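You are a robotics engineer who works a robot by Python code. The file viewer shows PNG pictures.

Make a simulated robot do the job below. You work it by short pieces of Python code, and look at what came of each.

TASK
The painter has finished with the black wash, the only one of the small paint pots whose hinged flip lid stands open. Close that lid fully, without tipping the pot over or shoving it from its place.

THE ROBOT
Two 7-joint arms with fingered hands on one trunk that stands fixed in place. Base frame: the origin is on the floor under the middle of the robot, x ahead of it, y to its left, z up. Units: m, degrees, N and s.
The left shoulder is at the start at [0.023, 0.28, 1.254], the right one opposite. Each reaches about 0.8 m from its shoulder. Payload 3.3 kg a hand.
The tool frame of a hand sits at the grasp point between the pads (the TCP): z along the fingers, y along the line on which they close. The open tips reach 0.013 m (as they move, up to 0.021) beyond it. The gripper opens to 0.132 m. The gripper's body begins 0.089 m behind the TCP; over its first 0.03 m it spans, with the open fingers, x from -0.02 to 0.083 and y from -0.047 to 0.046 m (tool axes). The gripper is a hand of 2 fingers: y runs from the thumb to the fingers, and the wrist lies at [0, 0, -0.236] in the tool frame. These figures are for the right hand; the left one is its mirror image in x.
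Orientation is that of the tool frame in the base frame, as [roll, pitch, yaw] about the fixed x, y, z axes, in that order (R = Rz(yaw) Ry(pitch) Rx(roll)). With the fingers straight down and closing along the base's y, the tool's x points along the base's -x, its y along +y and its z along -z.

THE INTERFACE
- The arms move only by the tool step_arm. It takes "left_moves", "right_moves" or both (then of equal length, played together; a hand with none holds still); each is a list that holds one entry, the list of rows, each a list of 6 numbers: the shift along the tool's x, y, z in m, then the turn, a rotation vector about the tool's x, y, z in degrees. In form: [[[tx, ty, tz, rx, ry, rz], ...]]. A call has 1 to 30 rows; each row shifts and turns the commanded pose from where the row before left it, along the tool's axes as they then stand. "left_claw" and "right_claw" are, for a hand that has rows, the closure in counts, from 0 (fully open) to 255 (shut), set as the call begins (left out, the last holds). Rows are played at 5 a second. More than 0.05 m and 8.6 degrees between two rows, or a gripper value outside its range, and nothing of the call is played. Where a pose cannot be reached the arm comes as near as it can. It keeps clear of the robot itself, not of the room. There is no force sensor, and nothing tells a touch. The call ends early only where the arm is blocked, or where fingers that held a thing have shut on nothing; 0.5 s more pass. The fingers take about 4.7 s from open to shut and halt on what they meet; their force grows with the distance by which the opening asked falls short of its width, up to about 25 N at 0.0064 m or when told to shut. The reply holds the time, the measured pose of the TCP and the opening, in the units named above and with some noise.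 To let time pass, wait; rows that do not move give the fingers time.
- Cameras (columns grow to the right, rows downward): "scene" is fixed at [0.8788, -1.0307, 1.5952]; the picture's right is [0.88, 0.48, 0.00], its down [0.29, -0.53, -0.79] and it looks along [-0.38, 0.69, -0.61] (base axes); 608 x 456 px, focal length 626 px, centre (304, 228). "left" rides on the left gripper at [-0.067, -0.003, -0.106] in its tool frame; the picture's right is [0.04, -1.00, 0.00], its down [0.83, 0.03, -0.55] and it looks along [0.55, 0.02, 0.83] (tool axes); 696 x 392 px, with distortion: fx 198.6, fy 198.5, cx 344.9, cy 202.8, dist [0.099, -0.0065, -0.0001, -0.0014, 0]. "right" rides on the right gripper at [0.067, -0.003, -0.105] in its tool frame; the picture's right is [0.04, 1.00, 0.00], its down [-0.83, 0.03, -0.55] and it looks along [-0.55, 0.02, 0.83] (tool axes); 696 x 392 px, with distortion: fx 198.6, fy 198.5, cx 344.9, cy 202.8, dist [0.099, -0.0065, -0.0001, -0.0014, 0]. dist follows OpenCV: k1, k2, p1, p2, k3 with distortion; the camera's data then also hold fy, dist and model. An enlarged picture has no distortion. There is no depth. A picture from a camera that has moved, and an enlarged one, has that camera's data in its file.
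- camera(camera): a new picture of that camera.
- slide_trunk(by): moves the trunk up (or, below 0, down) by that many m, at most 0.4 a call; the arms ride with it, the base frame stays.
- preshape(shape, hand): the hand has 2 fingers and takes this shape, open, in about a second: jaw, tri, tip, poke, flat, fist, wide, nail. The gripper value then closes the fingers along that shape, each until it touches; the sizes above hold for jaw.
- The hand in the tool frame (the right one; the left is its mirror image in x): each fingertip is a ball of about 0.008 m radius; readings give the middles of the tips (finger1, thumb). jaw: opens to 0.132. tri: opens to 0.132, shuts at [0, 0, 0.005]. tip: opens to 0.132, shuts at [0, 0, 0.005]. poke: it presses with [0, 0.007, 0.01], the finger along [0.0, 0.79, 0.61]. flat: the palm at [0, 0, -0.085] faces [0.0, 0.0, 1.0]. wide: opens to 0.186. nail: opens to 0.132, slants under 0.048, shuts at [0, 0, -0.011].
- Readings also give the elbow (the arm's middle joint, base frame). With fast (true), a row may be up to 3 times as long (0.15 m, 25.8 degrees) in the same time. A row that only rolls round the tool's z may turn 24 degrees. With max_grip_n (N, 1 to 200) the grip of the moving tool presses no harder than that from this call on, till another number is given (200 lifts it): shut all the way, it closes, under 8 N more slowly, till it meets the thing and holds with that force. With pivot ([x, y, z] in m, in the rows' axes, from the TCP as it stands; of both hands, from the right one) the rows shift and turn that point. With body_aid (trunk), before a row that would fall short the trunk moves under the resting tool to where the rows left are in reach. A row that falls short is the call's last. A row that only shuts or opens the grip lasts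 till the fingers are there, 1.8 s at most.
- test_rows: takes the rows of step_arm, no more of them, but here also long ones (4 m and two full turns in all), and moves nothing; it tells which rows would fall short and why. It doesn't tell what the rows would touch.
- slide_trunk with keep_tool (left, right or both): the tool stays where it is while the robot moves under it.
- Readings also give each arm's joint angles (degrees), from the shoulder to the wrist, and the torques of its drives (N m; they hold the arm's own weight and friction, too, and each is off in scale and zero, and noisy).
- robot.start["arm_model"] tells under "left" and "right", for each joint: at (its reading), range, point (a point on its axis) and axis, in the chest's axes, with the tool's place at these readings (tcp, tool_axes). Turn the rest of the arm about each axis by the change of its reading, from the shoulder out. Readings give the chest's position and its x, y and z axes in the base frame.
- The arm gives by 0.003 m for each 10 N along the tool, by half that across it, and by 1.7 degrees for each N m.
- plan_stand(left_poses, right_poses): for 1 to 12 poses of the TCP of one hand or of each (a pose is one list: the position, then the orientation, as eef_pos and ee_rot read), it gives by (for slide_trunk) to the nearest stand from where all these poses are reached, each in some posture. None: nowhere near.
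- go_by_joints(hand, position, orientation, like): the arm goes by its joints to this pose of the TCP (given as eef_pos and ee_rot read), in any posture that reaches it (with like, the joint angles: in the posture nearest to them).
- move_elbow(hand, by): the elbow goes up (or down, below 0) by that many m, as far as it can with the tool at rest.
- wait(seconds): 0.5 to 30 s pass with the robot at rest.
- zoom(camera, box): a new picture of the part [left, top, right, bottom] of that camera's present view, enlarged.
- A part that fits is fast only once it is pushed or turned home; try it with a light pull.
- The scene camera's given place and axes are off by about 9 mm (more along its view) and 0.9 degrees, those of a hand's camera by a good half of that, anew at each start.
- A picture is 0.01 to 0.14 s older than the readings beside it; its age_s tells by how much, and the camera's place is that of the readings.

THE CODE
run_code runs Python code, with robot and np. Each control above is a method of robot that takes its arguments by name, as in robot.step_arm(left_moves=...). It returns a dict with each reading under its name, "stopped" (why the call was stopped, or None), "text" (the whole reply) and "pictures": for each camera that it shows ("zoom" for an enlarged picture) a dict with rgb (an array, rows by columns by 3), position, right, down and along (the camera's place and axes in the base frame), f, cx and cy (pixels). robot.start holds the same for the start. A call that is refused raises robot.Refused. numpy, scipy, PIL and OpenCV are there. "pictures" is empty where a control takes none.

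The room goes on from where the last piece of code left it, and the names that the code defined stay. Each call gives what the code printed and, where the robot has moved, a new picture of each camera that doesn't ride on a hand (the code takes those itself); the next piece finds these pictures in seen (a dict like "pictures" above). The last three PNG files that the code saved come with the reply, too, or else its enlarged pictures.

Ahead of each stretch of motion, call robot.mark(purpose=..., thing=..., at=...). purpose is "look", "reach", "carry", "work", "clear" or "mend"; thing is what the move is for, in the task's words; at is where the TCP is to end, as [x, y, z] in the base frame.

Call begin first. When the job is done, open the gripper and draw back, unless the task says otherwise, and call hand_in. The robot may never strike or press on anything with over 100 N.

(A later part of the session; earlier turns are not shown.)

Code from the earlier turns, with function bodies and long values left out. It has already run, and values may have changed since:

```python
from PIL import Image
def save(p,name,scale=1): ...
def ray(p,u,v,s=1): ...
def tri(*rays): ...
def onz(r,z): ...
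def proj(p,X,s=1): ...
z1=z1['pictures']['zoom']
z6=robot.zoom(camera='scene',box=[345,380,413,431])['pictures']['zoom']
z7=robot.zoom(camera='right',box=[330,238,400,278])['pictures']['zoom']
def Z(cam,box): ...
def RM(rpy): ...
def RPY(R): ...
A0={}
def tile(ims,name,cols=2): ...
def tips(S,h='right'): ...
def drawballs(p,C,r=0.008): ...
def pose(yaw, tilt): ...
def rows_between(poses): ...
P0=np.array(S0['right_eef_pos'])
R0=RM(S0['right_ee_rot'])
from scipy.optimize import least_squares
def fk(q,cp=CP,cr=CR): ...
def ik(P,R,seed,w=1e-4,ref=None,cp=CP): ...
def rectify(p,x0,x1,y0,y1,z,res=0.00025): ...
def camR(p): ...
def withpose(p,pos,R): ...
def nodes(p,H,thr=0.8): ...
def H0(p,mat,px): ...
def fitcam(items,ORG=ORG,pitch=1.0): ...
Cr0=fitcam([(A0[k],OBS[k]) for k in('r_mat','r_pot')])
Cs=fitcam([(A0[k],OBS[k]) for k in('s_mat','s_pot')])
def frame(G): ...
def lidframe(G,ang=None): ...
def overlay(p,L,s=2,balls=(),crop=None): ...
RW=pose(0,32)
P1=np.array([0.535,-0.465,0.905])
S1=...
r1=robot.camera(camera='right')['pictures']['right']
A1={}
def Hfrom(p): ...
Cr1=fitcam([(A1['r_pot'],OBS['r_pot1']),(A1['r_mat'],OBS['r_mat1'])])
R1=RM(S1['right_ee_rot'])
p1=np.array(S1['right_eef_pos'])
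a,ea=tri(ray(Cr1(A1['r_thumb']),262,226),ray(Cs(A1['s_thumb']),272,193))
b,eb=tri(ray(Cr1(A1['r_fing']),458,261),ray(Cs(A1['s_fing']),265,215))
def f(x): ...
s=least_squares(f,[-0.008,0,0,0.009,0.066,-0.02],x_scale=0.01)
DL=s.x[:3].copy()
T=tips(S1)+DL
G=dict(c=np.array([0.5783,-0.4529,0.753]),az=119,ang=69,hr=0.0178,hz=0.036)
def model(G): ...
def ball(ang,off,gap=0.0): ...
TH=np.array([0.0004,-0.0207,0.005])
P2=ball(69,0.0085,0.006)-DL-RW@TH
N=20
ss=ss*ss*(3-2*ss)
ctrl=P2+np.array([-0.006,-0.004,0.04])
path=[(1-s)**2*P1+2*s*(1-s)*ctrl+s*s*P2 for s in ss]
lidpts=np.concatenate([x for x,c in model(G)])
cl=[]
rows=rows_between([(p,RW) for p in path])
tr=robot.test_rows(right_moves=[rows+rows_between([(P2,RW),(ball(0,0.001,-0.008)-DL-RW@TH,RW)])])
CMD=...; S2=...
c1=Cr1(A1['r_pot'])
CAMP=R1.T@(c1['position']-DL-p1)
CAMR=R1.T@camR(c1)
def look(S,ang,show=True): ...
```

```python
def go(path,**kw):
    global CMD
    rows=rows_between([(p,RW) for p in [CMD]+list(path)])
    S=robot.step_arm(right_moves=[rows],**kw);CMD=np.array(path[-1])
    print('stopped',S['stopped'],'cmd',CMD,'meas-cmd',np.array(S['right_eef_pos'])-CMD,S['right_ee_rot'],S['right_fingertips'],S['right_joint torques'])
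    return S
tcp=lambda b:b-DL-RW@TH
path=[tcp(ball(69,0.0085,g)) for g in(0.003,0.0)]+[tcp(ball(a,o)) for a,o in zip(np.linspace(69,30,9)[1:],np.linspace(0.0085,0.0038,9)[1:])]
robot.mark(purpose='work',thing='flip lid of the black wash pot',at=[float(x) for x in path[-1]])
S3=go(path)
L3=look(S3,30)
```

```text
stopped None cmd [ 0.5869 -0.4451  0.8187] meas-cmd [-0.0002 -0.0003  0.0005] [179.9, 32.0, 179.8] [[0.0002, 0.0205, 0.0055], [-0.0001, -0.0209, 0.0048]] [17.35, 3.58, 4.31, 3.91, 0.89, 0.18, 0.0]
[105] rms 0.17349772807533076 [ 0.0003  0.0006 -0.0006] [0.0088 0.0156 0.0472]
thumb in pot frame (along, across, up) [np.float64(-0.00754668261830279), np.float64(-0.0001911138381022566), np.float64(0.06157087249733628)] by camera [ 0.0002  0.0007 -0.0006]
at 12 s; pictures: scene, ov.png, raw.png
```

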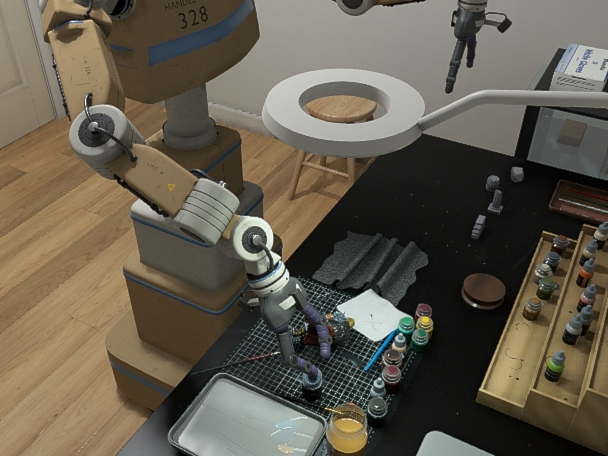

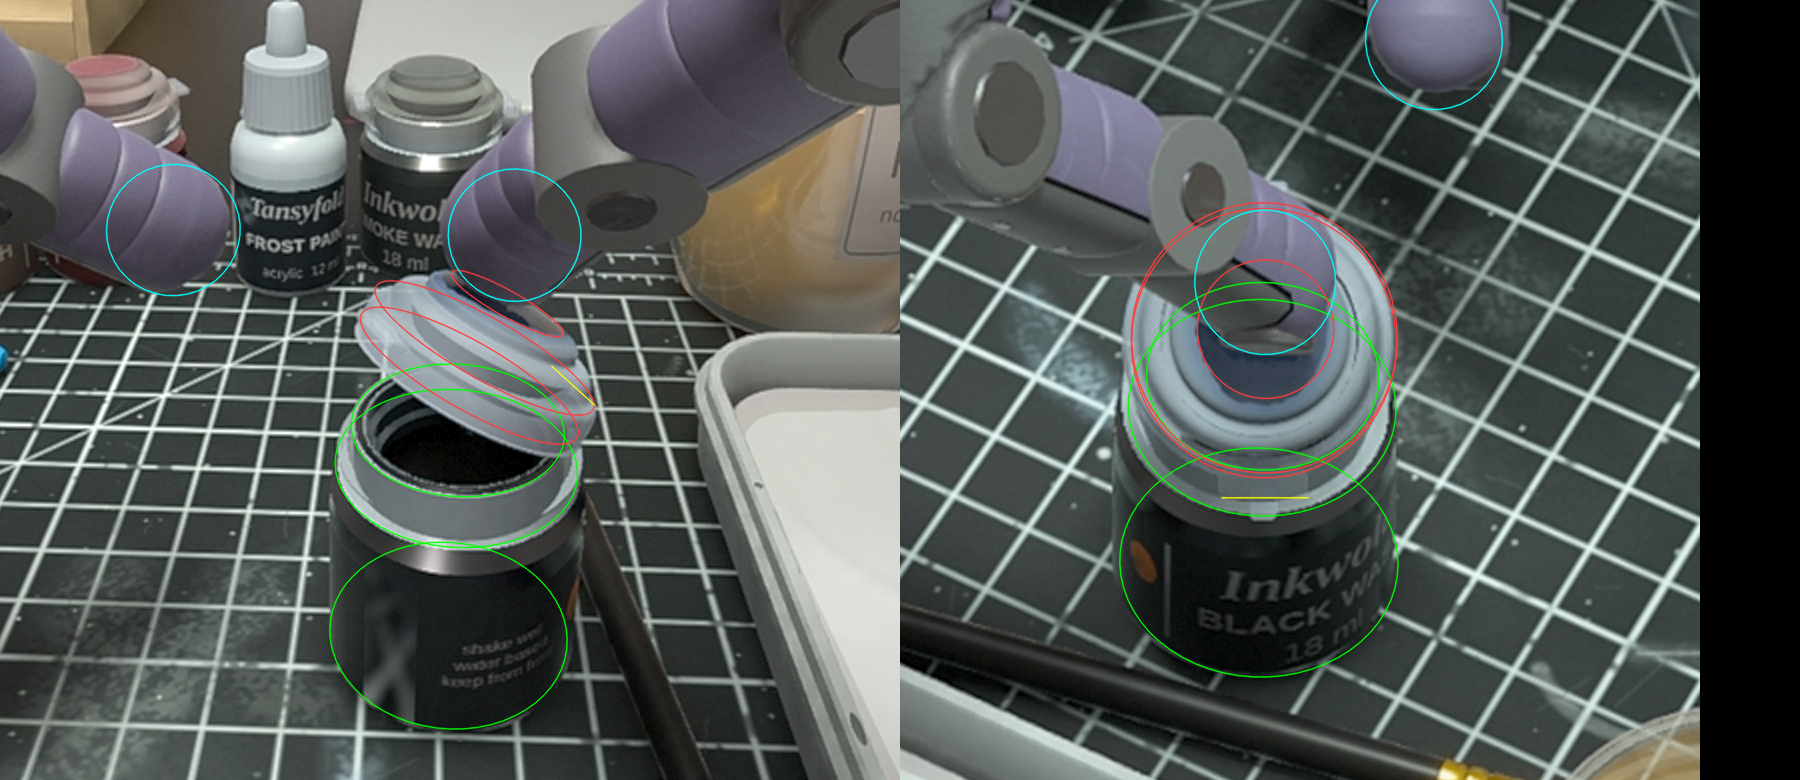

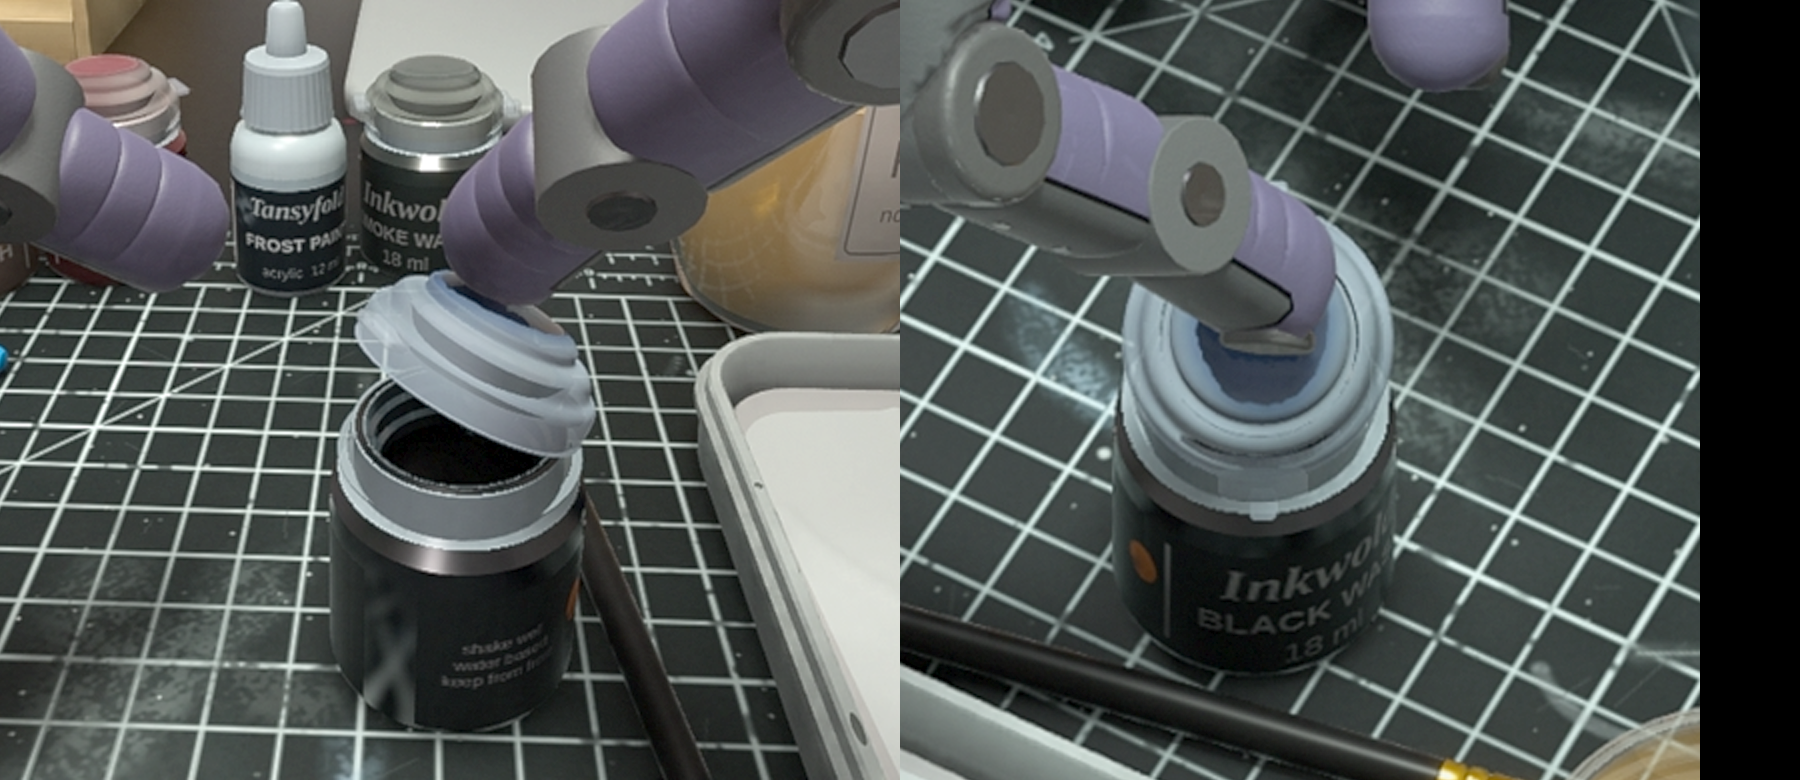

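```python
path=[tcp(ball(a,o)) for a,o in zip(np.linspace(30,0,7)[1:],np.linspace(0.0038,0.0012,7)[1:])]
PC=path[-1].copy();PD=np.array([0.26,0,-1.])
path+=[PC+PD*x for x in(0.0015,0.003,0.004)]
robot.mark(purpose='work',thing='flip lid of the black wash pot',at=[float(x) for x in path[-1]])
S4=go(path)
L4=look(S4,0)
def force(S,Sref):
    q=np.array(S['right_joint angles']);J=np.array([(fk(q+np.eye(7)[i]*0.01)[0]-fk(q)[0])/np.radians(0.01) for i in range(7)])
    return np.linalg.lstsq(J,np.array(S['right_joint torques'])-np.array(Sref['right_joint torques']),rcond=None)[0]
print('force',force(S4,S3))
```

```text
stopped None cmd [ 0.5839 -0.4379  0.806 ] meas-cmd [-0.0001 -0.0002  0.007 ] [-179.5, 32.4, 180.0] [[0.0002, 0.0205, 0.0055], [-0.0005, -0.0216, 0.0042]] [9.06, 1.51, 1.24, 2.19, -1.06, 0.17, 0.19]
[113] rms 0.15676344725469601 [-0.0004  0.0008 -0.0012] [0.0064 0.0834 0.    ]
thumb in pot frame (along, across, up) [np.float64(-0.00039738811366587), np.float64(0.000452361035055481), np.float64(0.05630046097306729)] by camera [-0.0005  0.0008 -0.0014]
force [ -1.6083   1.6739 -12.5829]
at 14 s; pictures: scene, ov.png, raw.png
```

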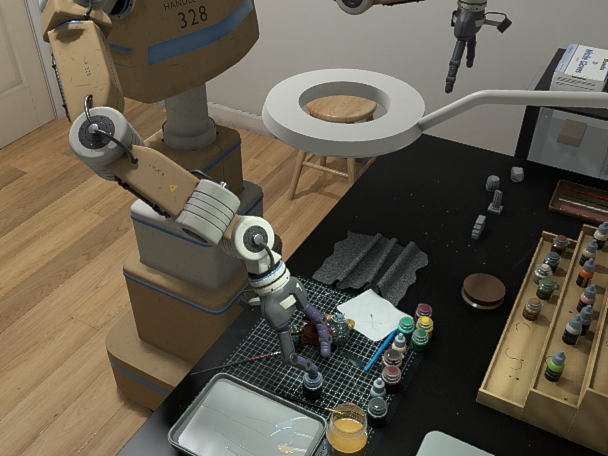

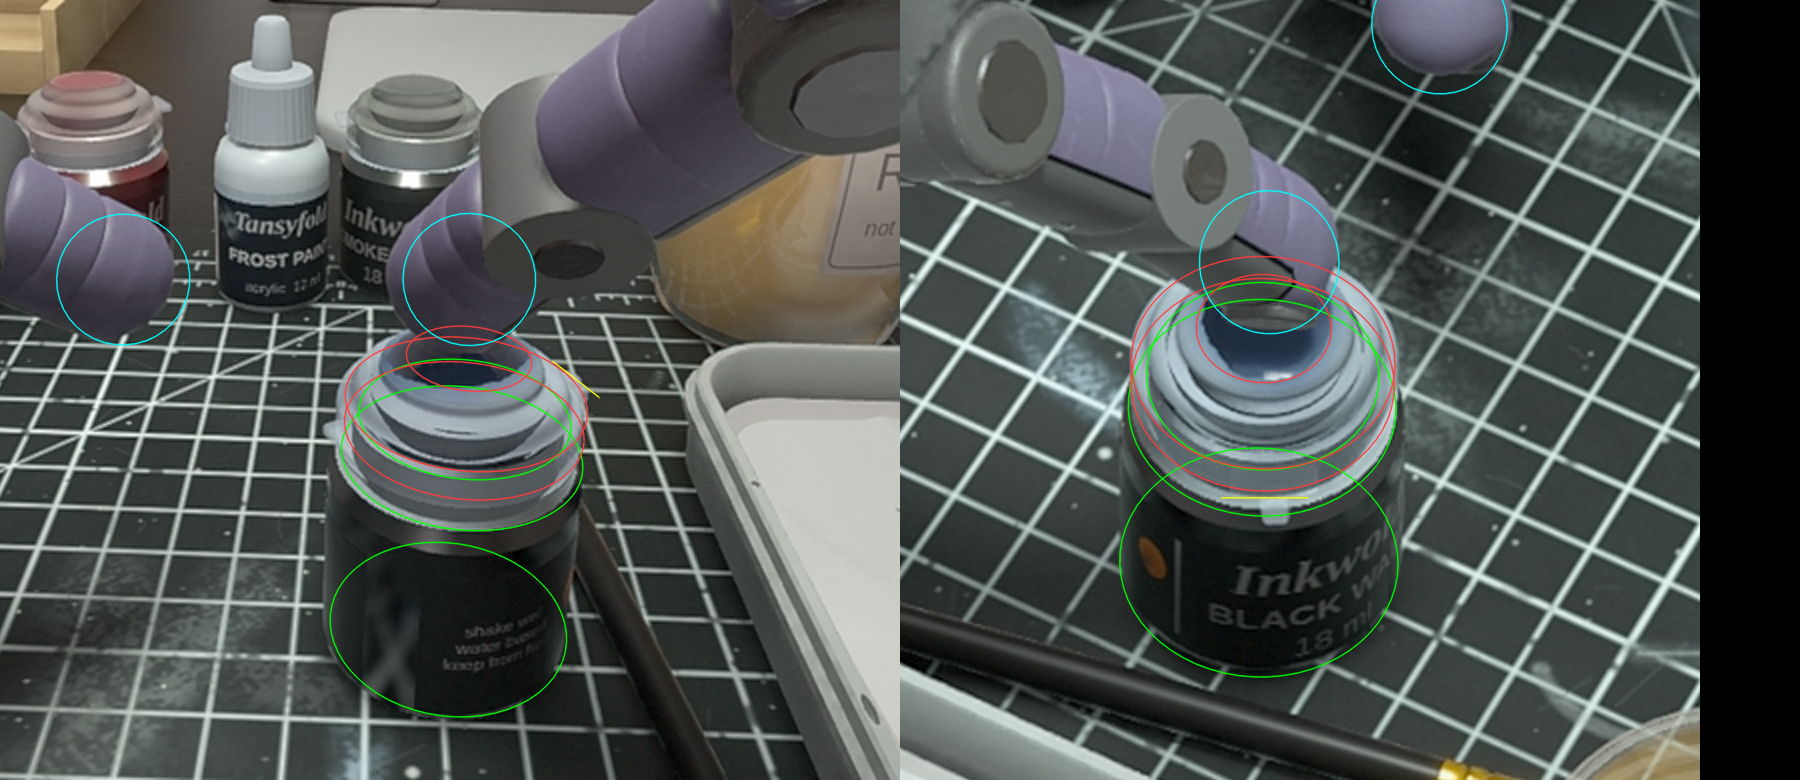

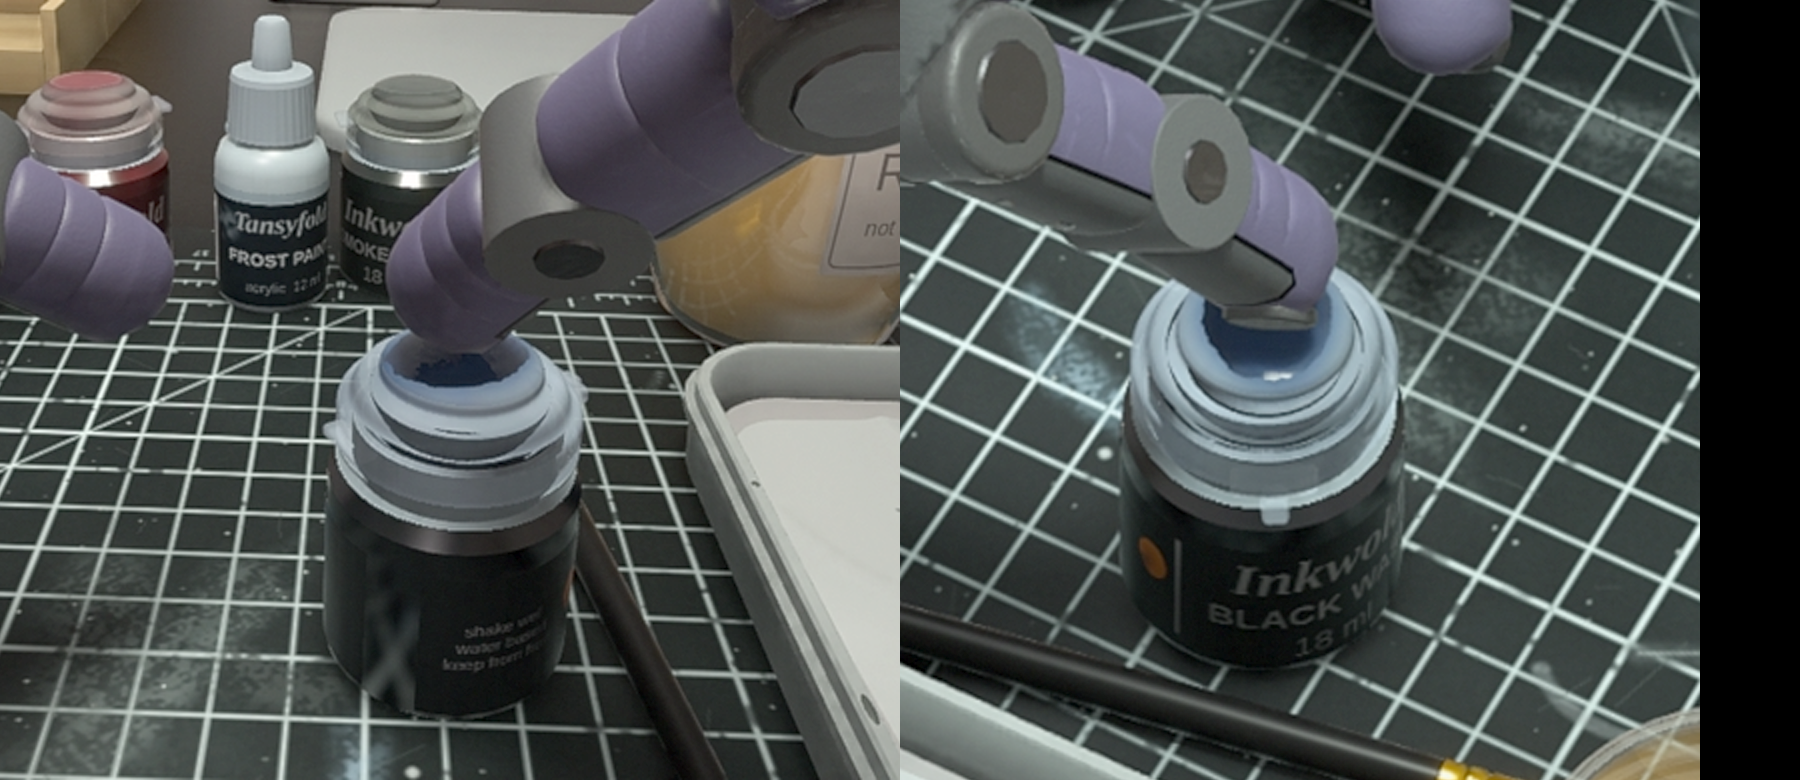

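```python
C4=L4[2]
u,v=proj(C4(r1),G['c']+[0,0,0.036])[0]
h4=Z('right',[u-58,v-32,u+58,v+33])
u,v=proj(C4(r1),np.array([0.691,-0.4495,0.789]))[0]
h4b=Z('right',[u-30,v-32,u+86,v+33])
Image.fromarray(overlay(h4,[],2)[::-1,::-1]).save('a.png');Image.fromarray(overlay(h4b,[],2)[::-1,::-1]).save('b.png')
```

```text
at 14 s; pictures: a.png, b.png
```

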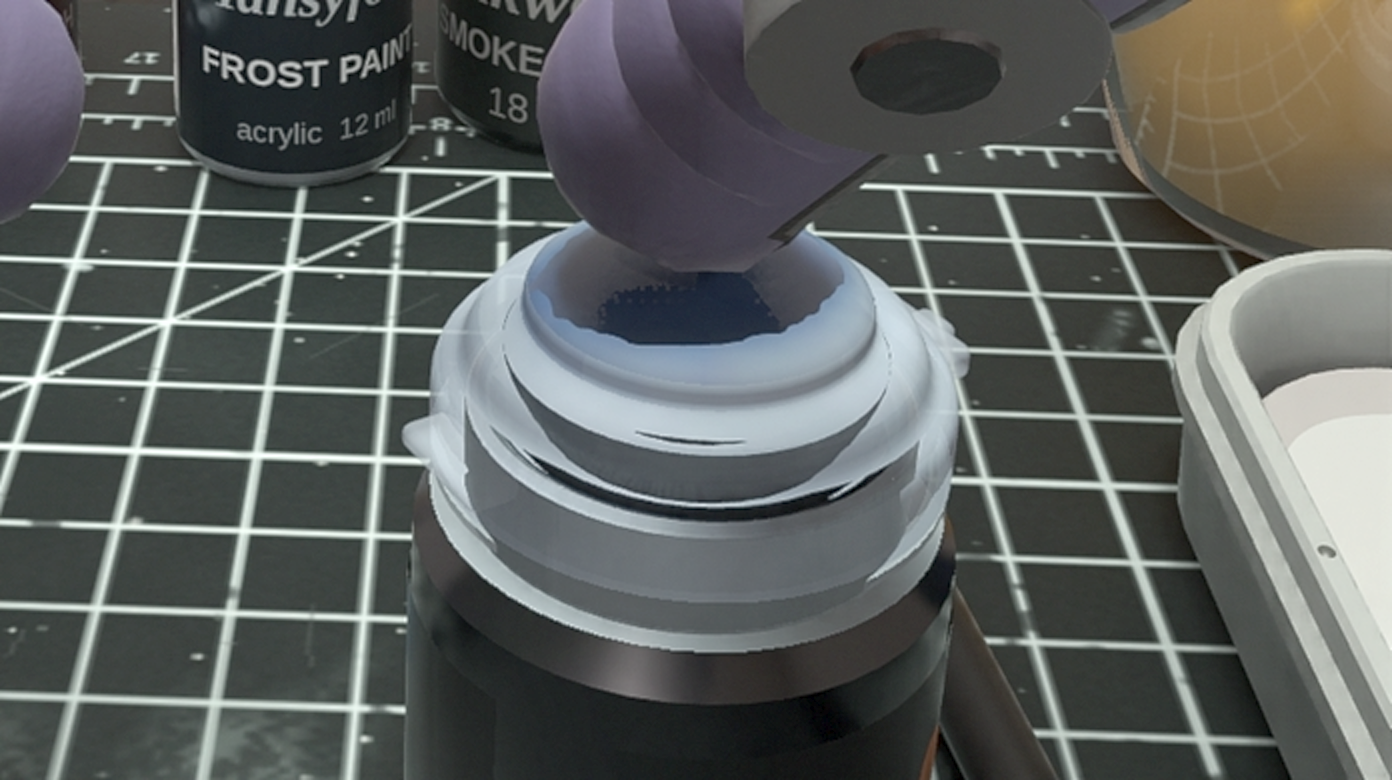

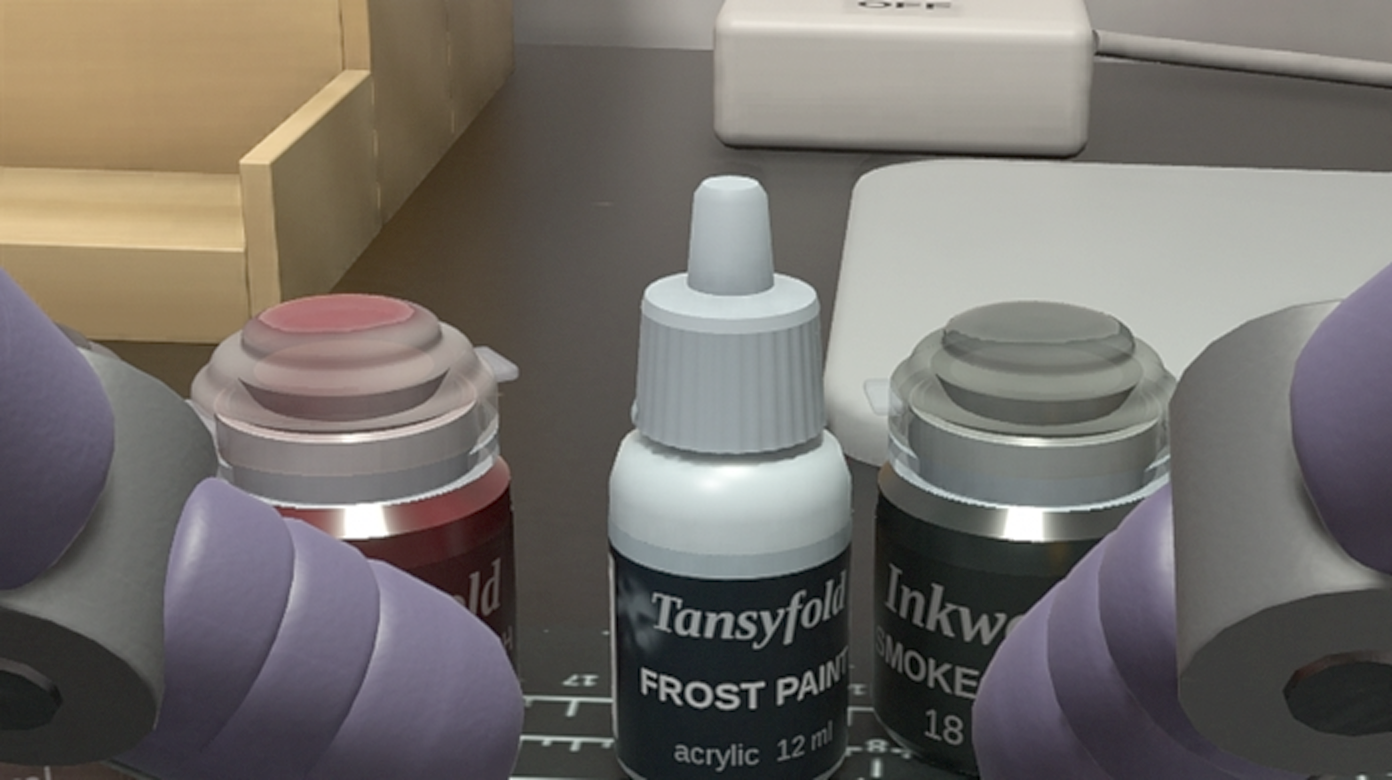

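```python
hh=C4(h4);Hh_,Wh_=h4['rgb'].shape[:2]
fl=lambda pts:[(2*Wh_-1-u,2*Hh_-1-v) for u,v in pts]
s4=Cs(Z('scene',[280,355,348,406]))
Image.fromarray(overlay(s4,[],3)[250:1250,400:1400]).save('s.png')
im=overlay(h4,[],3)[::-1,::-1][300:1100,560:1500].astype(float)
im=np.clip((im-90)*2.0,0,255).astype(np.uint8);Image.fromarray(im).resize((1410,1200),Image.BICUBIC).save('a.png')
# closed reference pot: tab corners and top
print('ref tab',tri(ray(Cs(z6),472,238,1.6),ray(Cr0(z7),403,308,1.5)),tri(ray(Cs(z6),541,256,1.6),ray(Cr0(z7),408,336,1.5)))
hb=C4(h4b)
print('ref tab b',tri(ray(Cs(z6),472,238,1.6),ray(hb,*fl([(870,410)])[0],2)),tri(ray(Cs(z6),541,256,1.6),ray(hb,*fl([(864,382)])[0],2)))
print('ref top',tri(ray(Cs(z6),483,330,1.6),ray(hb,*fl([(1033,322)])[0],2)))
col=fl([(432,505),(480,580),(560,625),(700,651),(820,635),(900,590),(943,525)])
for hz in(0.029,0.0298,0.0305):
    X=np.array([onz(ray(hh,u,v,2),0.753+hz) for u,v in col])
    s=least_squares(lambda x:np.linalg.norm(X[:,:2]-x[:2],axis=1)-x[2],[0.578,-0.452,0.0156],x_scale=1e-3,gtol=1e-14);print(hz,s.x,np.abs(s.fun).max())
```

```text
ref tab (array([ 0.6836, -0.4333,  0.7895]), [0.00011730170873855196, 0.00011730170873846294]) (array([ 0.6912, -0.4319,  0.7898]), [0.00021975774924531193, 0.00021975774924515328])
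ref tab b (array([ 0.6836, -0.4333,  0.7896]), [0.00015462173025920244, 0.00015462173025918802]) (array([ 0.6912, -0.4323,  0.7901]), [1.9814427207041614e-05, 1.9814427206968786e-05])
ref top (array([ 0.6912, -0.4494,  0.7972]), [3.087870717273192e-05, 3.0878707172709387e-05])
0.029 [ 0.5793 -0.4519  0.0157] 0.00021756744733395297
0.0298 [ 0.5782 -0.4518  0.0156] 0.00021559217150242047
0.0305 [ 0.5772 -0.4517  0.0154] 0.0002138640838567872
at 14 s; pictures: s.png, a.png
```

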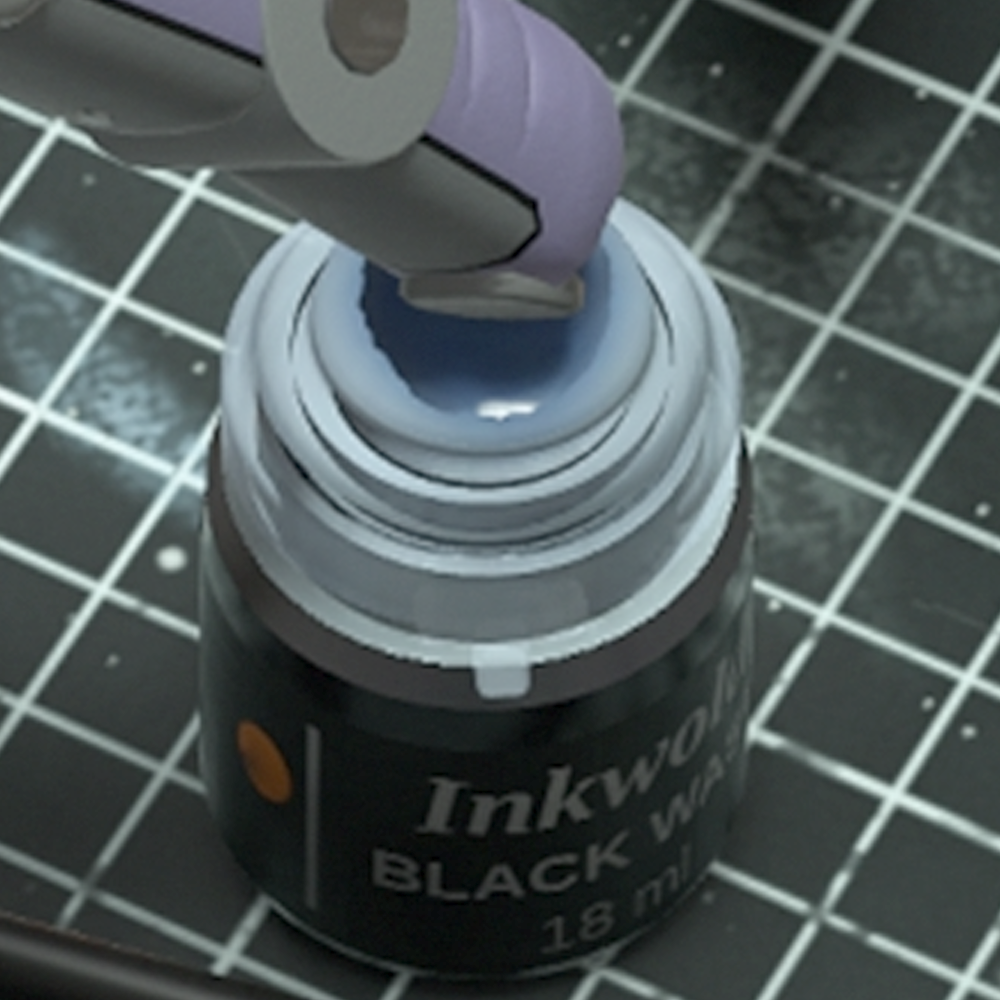

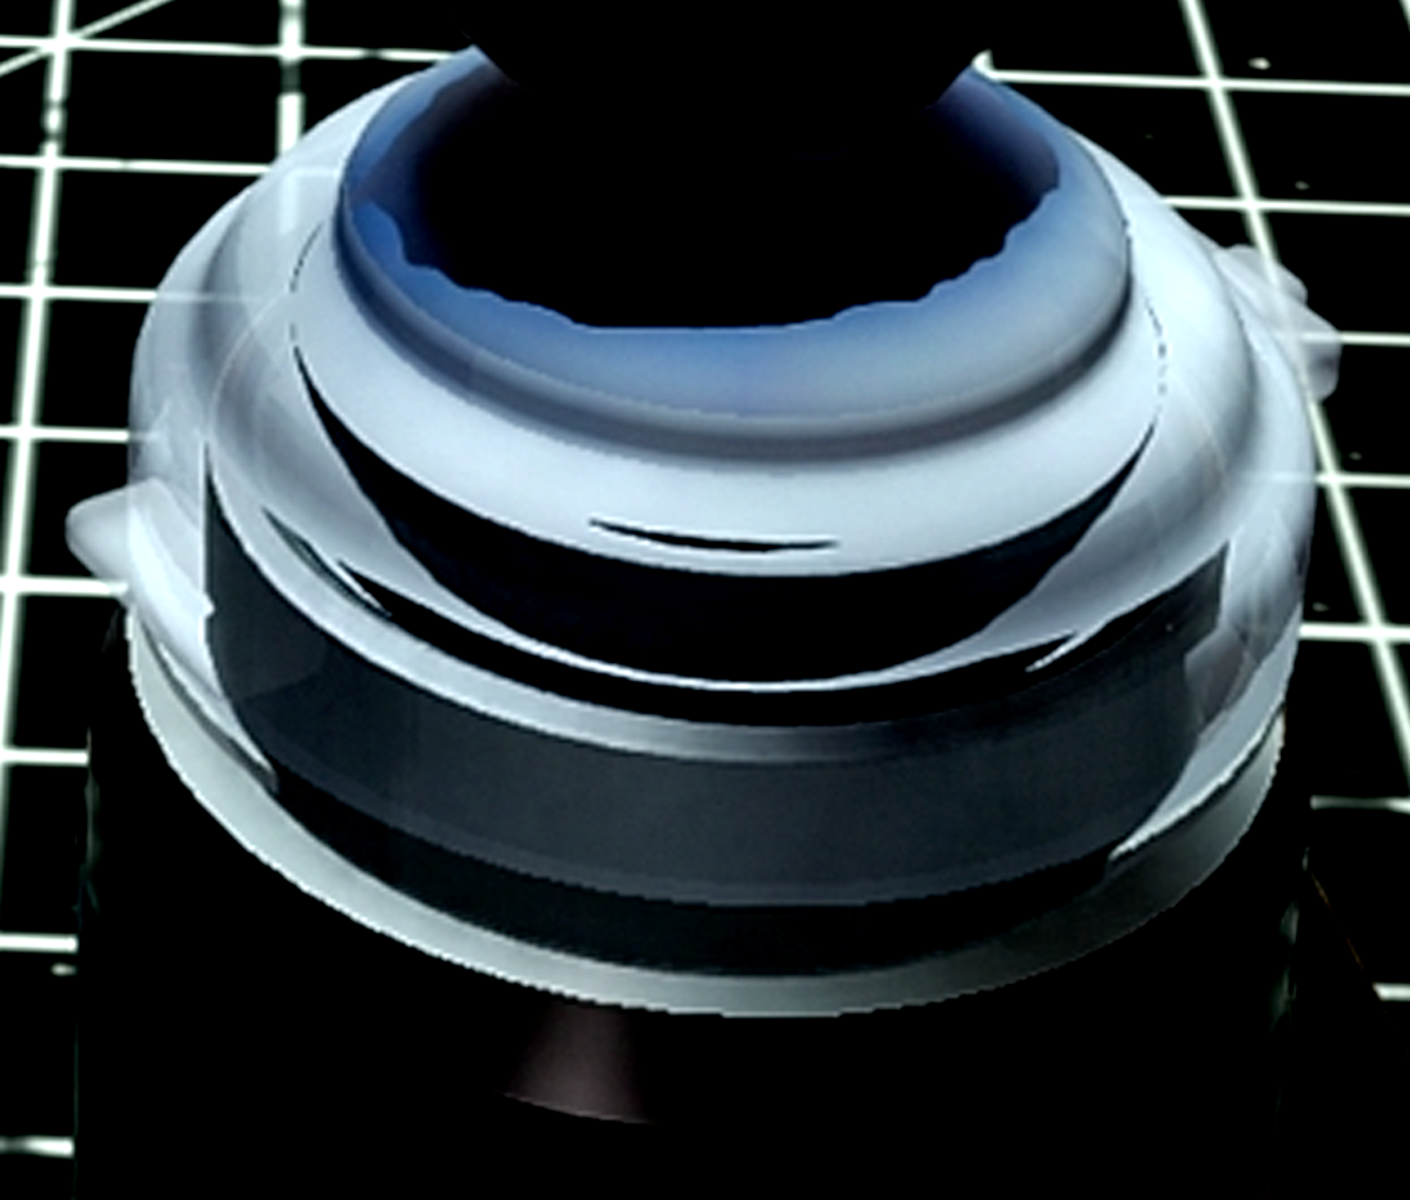

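```python
f45=lambda pts:[(3*Wh_-1-(560+u/1.5),3*Hh_-1-(300+v/1.5)) for u,v in pts]
colr=[ray(hh,u,v,3) for u,v in f45([(131,670),(170,765),(250,850),(400,940),(600,1001),(780,1017),(1000,981),(1150,917),(1240,838),(1279,750)])]
cols=[ray(s4,400+u,250+v,3) for u,v in[(226,500),(260,570),(330,630),(430,666),(570,657),(660,608),(722,535),(739,470)]]
def f(x): return [np.linalg.norm(onz(r_,x[2])[:2]-x[:2])-x[3] for r_ in colr+cols]
s=least_squares(lambda x:1e3*np.array(f(x)),[0.578,-0.452,0.783,0.0156],x_scale=1e-3);print('collar',s.x,s.fun.round(2));pc=s.x.copy()
sk=[ray(hh,u,v,3) for u,v in f45([(160,640),(215,715),(275,770),(400,836),(550,882),(700,903),(800,906),(950,895),(1110,858),(1200,808),(1262,745)])]
for az in(119,122):
    d,e,u_=frame(dict(G,az=az))
    for rad in(0.0153,0.0156):
        def g(x):
            t=np.radians(x[0]);n=-d*np.sin(t)+u_*np.cos(t);c=np.array([pc[0],pc[1],x[1]])
            return [1e3*(np.linalg.norm(o+v*((c-o)@n)/(v@n)-c)-rad) for o,v in sk]
        s=least_squares(g,[0,0.785],x_scale=[1,1e-3]);print(az,rad,'lid tilt, z',s.x,s.fun.round(2))
    X=np.r_[pc[:2],0]+0.0173*d-0.004*e
    o,v=ray(hh,*f45([(70,535)])[0],3)
    print('tab corner',tri((o,v),(X,u_)))
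print('top',tri(ray(hh,*f45([(705,185)])[0],3),ray(s4,400+486,250+312,3)))
```

```text
collar [ 0.5782 -0.4521  0.7828  0.0156] [-0.01  0.06  0.04  0.02  0.03  0.03 -0.21 -0.14 -0.05 -0.07  0.04  0.12
  0.13  0.16  0.05 -0.18 -0.03  0.01]
119 0.0153 lid tilt, z [0.739  0.7856] [ 0.18  0.21  0.29  0.12 -0.09 -0.27 -0.32 -0.21  0.18  0.29  0.33]
119 0.0156 lid tilt, z [0.5885 0.7859] [ 0.01  0.11  0.24  0.13 -0.04 -0.2  -0.25 -0.17  0.17  0.21  0.16]
tab corner (array([ 0.5662, -0.4371,  0.7937]), [0.0017773390753280337, 0.001777339075327989])
122 0.0153 lid tilt, z [0.811  0.7856] [ 0.18  0.21  0.3   0.12 -0.09 -0.27 -0.32 -0.22  0.17  0.28  0.32]
122 0.0156 lid tilt, z [0.637  0.7859] [ 0.01  0.11  0.24  0.13 -0.04 -0.2  -0.25 -0.17  0.16  0.2   0.16]
tab corner (array([ 0.5655, -0.4375,  0.7942]), [0.0020864168774860376, 0.002086416877486062])
top (array([ 0.5784, -0.4517,  0.7965]), [0.0003974527430199546, 0.00039745274302002866])
at 14 s; pictures: none, as the robot has not moved
```

```python
b=CMD.copy()
path=[b+np.array(x) for x in[(0,0,0.003),(0,0,0.007),(0,0,0.013),(-0.002,0,0.022),(-0.005,0,0.032)]]
robot.mark(purpose='clear',thing='flip lid of the black wash pot',at=[float(x) for x in path[-1]])
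S5=go(path)
G['c'][:2]=pc[:2]
L5=look(S5,0)
C5=L5[2]
u,v=proj(C5(r1),G['c']+[0,0,0.036])[0]
h5=C5(Z('right',[u-58,v-32,u+58,v+33]));s5=Cs(Z('scene',[280,355,348,406]))
Image.fromarray(overlay(h5,[],2)[::-1,::-1]).save('a.png');Image.fromarray(overlay(s5,[],3)[250:1250,400:1400]).save('s.png')
```

```text
stopped None cmd [ 0.5789 -0.4379  0.838 ] meas-cmd [ 0.0005 -0.0006 -0.    ] [179.9, 31.9, 179.7] [[-0.0001, 0.0208, 0.0064], [-0.0002, -0.0204, 0.0053]] [17.82, 3.83, 4.7, 3.62, 0.91, 0.2, -0.05]
[109] rms 0.1514026917171068 [-0.0004  0.0006 -0.0004] [ 0.0374 -0.0055  0.1549]
thumb in pot frame (along, across, up) [np.float64(0.0015395900311608902), np.float64(-0.002984645954569396), np.float64(0.0799953569852575)] by camera [-0.0003  0.001  -0.0004]
at 17 s; pictures: scene, raw.png, a.png, s.png
```

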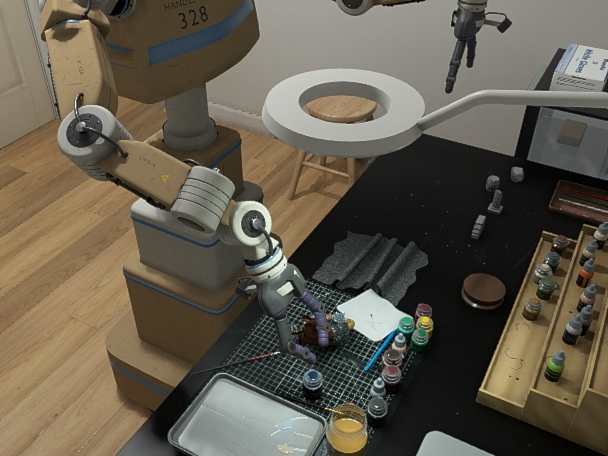

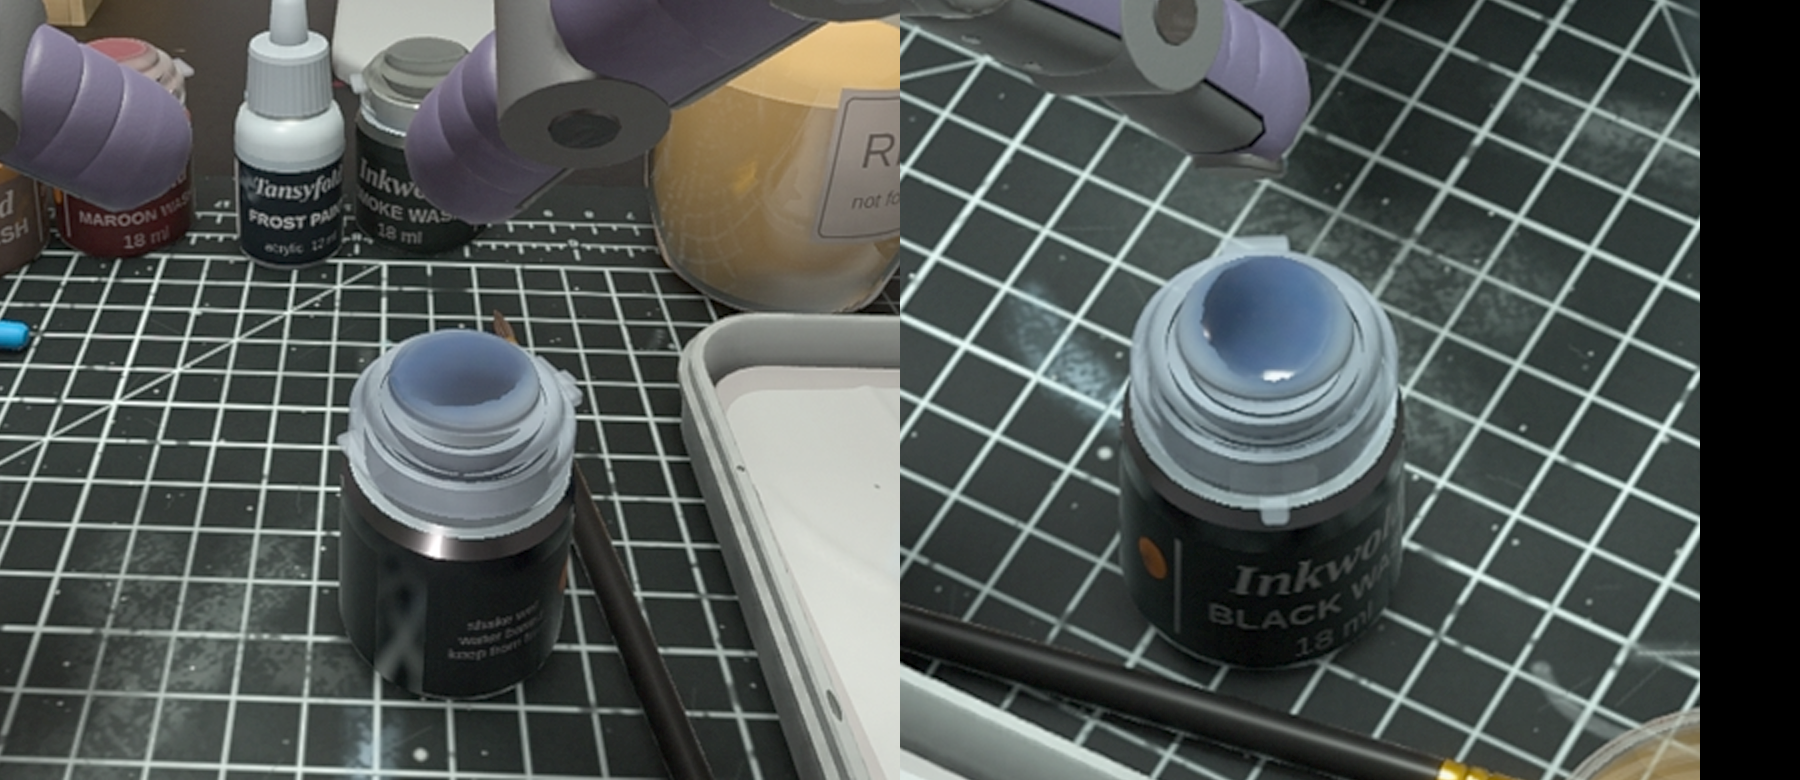

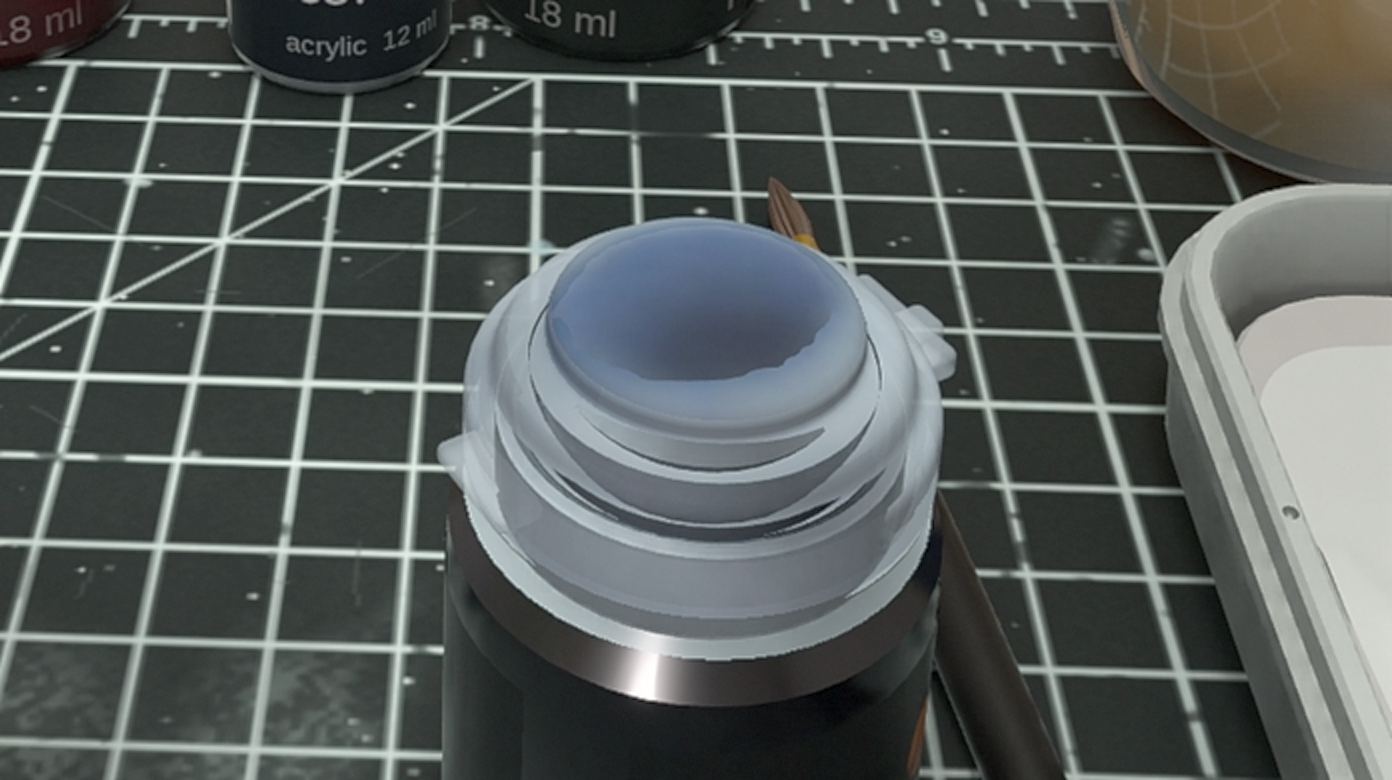

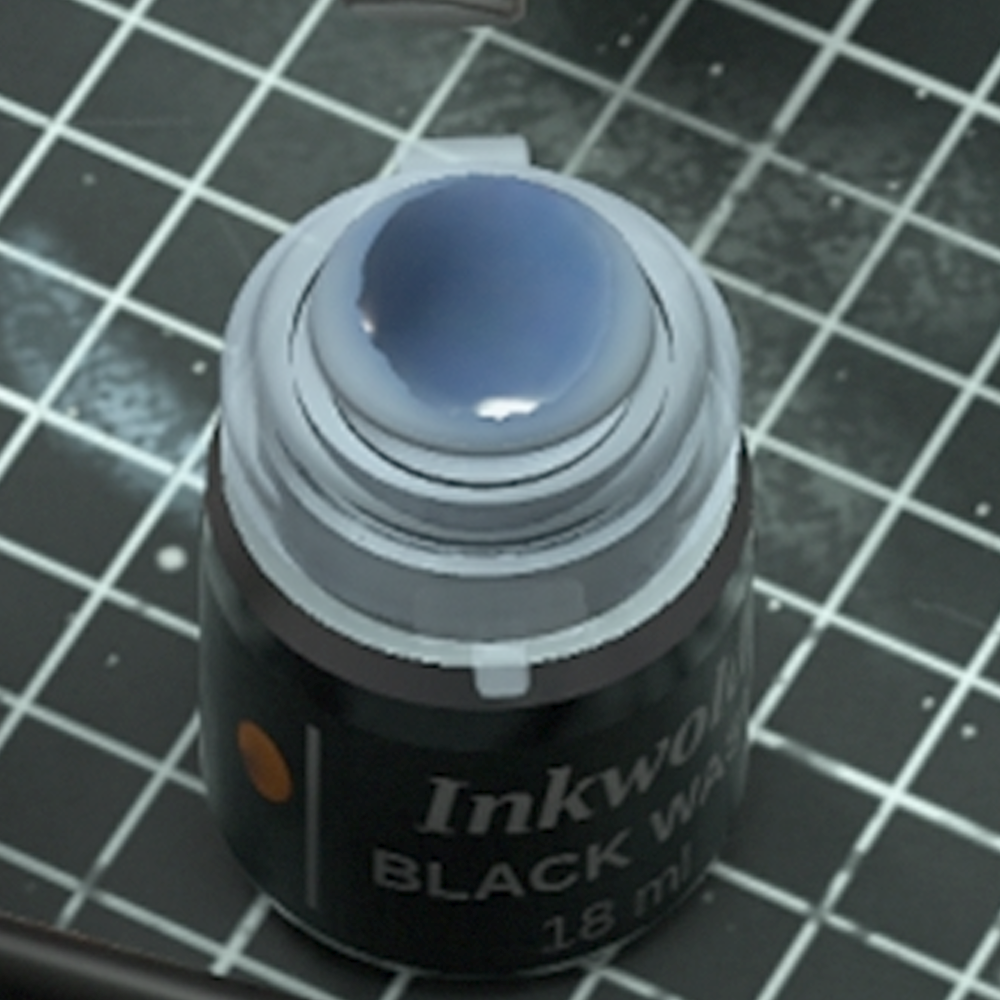

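```python
print('tab corner',tri(ray(h5,*fl([(440,450)])[0],2),ray(s5,400+525,250+138,3)),'ref z 0.7895-0.7901')
print('top',tri(ray(h5,*fl([(699,303)])[0],2),ray(s5,400+482,250+298,3)),'ref z 0.797')
PE=np.array([0.47,-0.455,0.94])
N=16;ss=np.linspace(0,1,N+1)[1:];ss=0.4*ss+0.6*ss*ss*(3-2*ss)
ctrl=CMD+np.array([-0.025,0,0.07])
back=[(1-s)**2*CMD+2*s*(1-s)*ctrl+s*s*PE for s in ss]
print(robot.test_rows(right_moves=[rows_between([(p,RW) for p in [CMD]+back])])['text'])
```

```text
tab corner (array([ 0.5719, -0.4352,  0.7903]), [0.00017793250194001335, 0.00017793250194010656]) ref z 0.7895-0.7901
top (array([ 0.578 , -0.4517,  0.7973]), [0.00015483151875745054, 0.00015483151875760525]) ref z 0.797
every row is in reach
right fingertips at the last pose, as now bent (base frame): [[0.473, -0.434, 0.935], [0.473, -0.476, 0.936]]
at 17 s; pictures: scene
```

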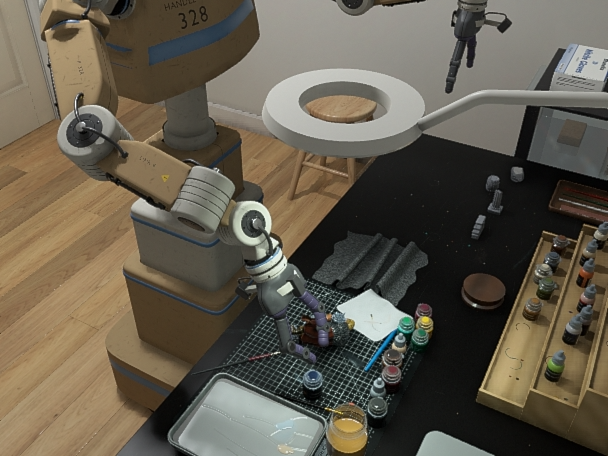

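```python
robot.mark(purpose='clear',thing='black wash pot',at=[float(x) for x in PE])
S6=go(back,right_claw=0);print(S6['right_opening'])
e1=Z('scene',[270,280,470,456]);e2=Z('scene',[280,355,348,406])
tile([z1,e1,s5,e2],'t.png')
```

```text
stopped None cmd [ 0.47  -0.455  0.94 ] meas-cmd [-0.0001 -0.0021  0.    ] [179.9, 31.9, 179.7] [[0.0002, 0.0735, 0.0052], [-0.0005, -0.0743, 0.004]] [11.56, 6.27, 6.39, 2.19, 0.94, -0.05, -0.05]
0.1315
at 20 s; pictures: scene, t.png
```

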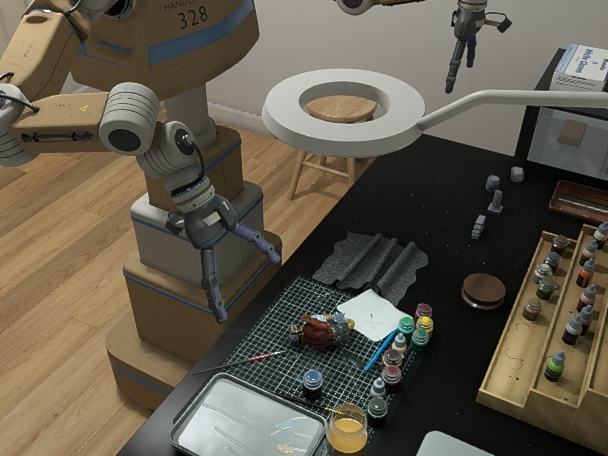

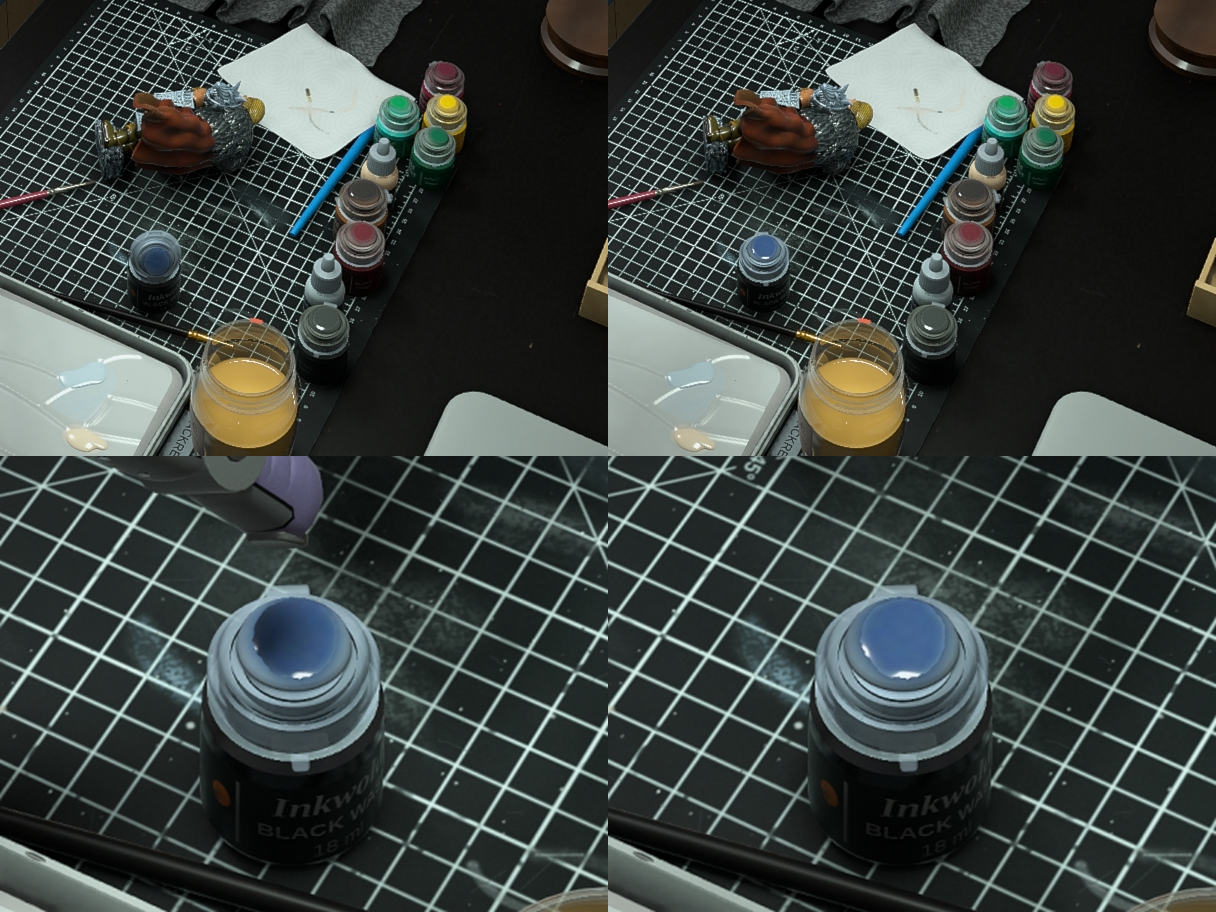

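Request:
hand_in()

```text
Handed in.
```

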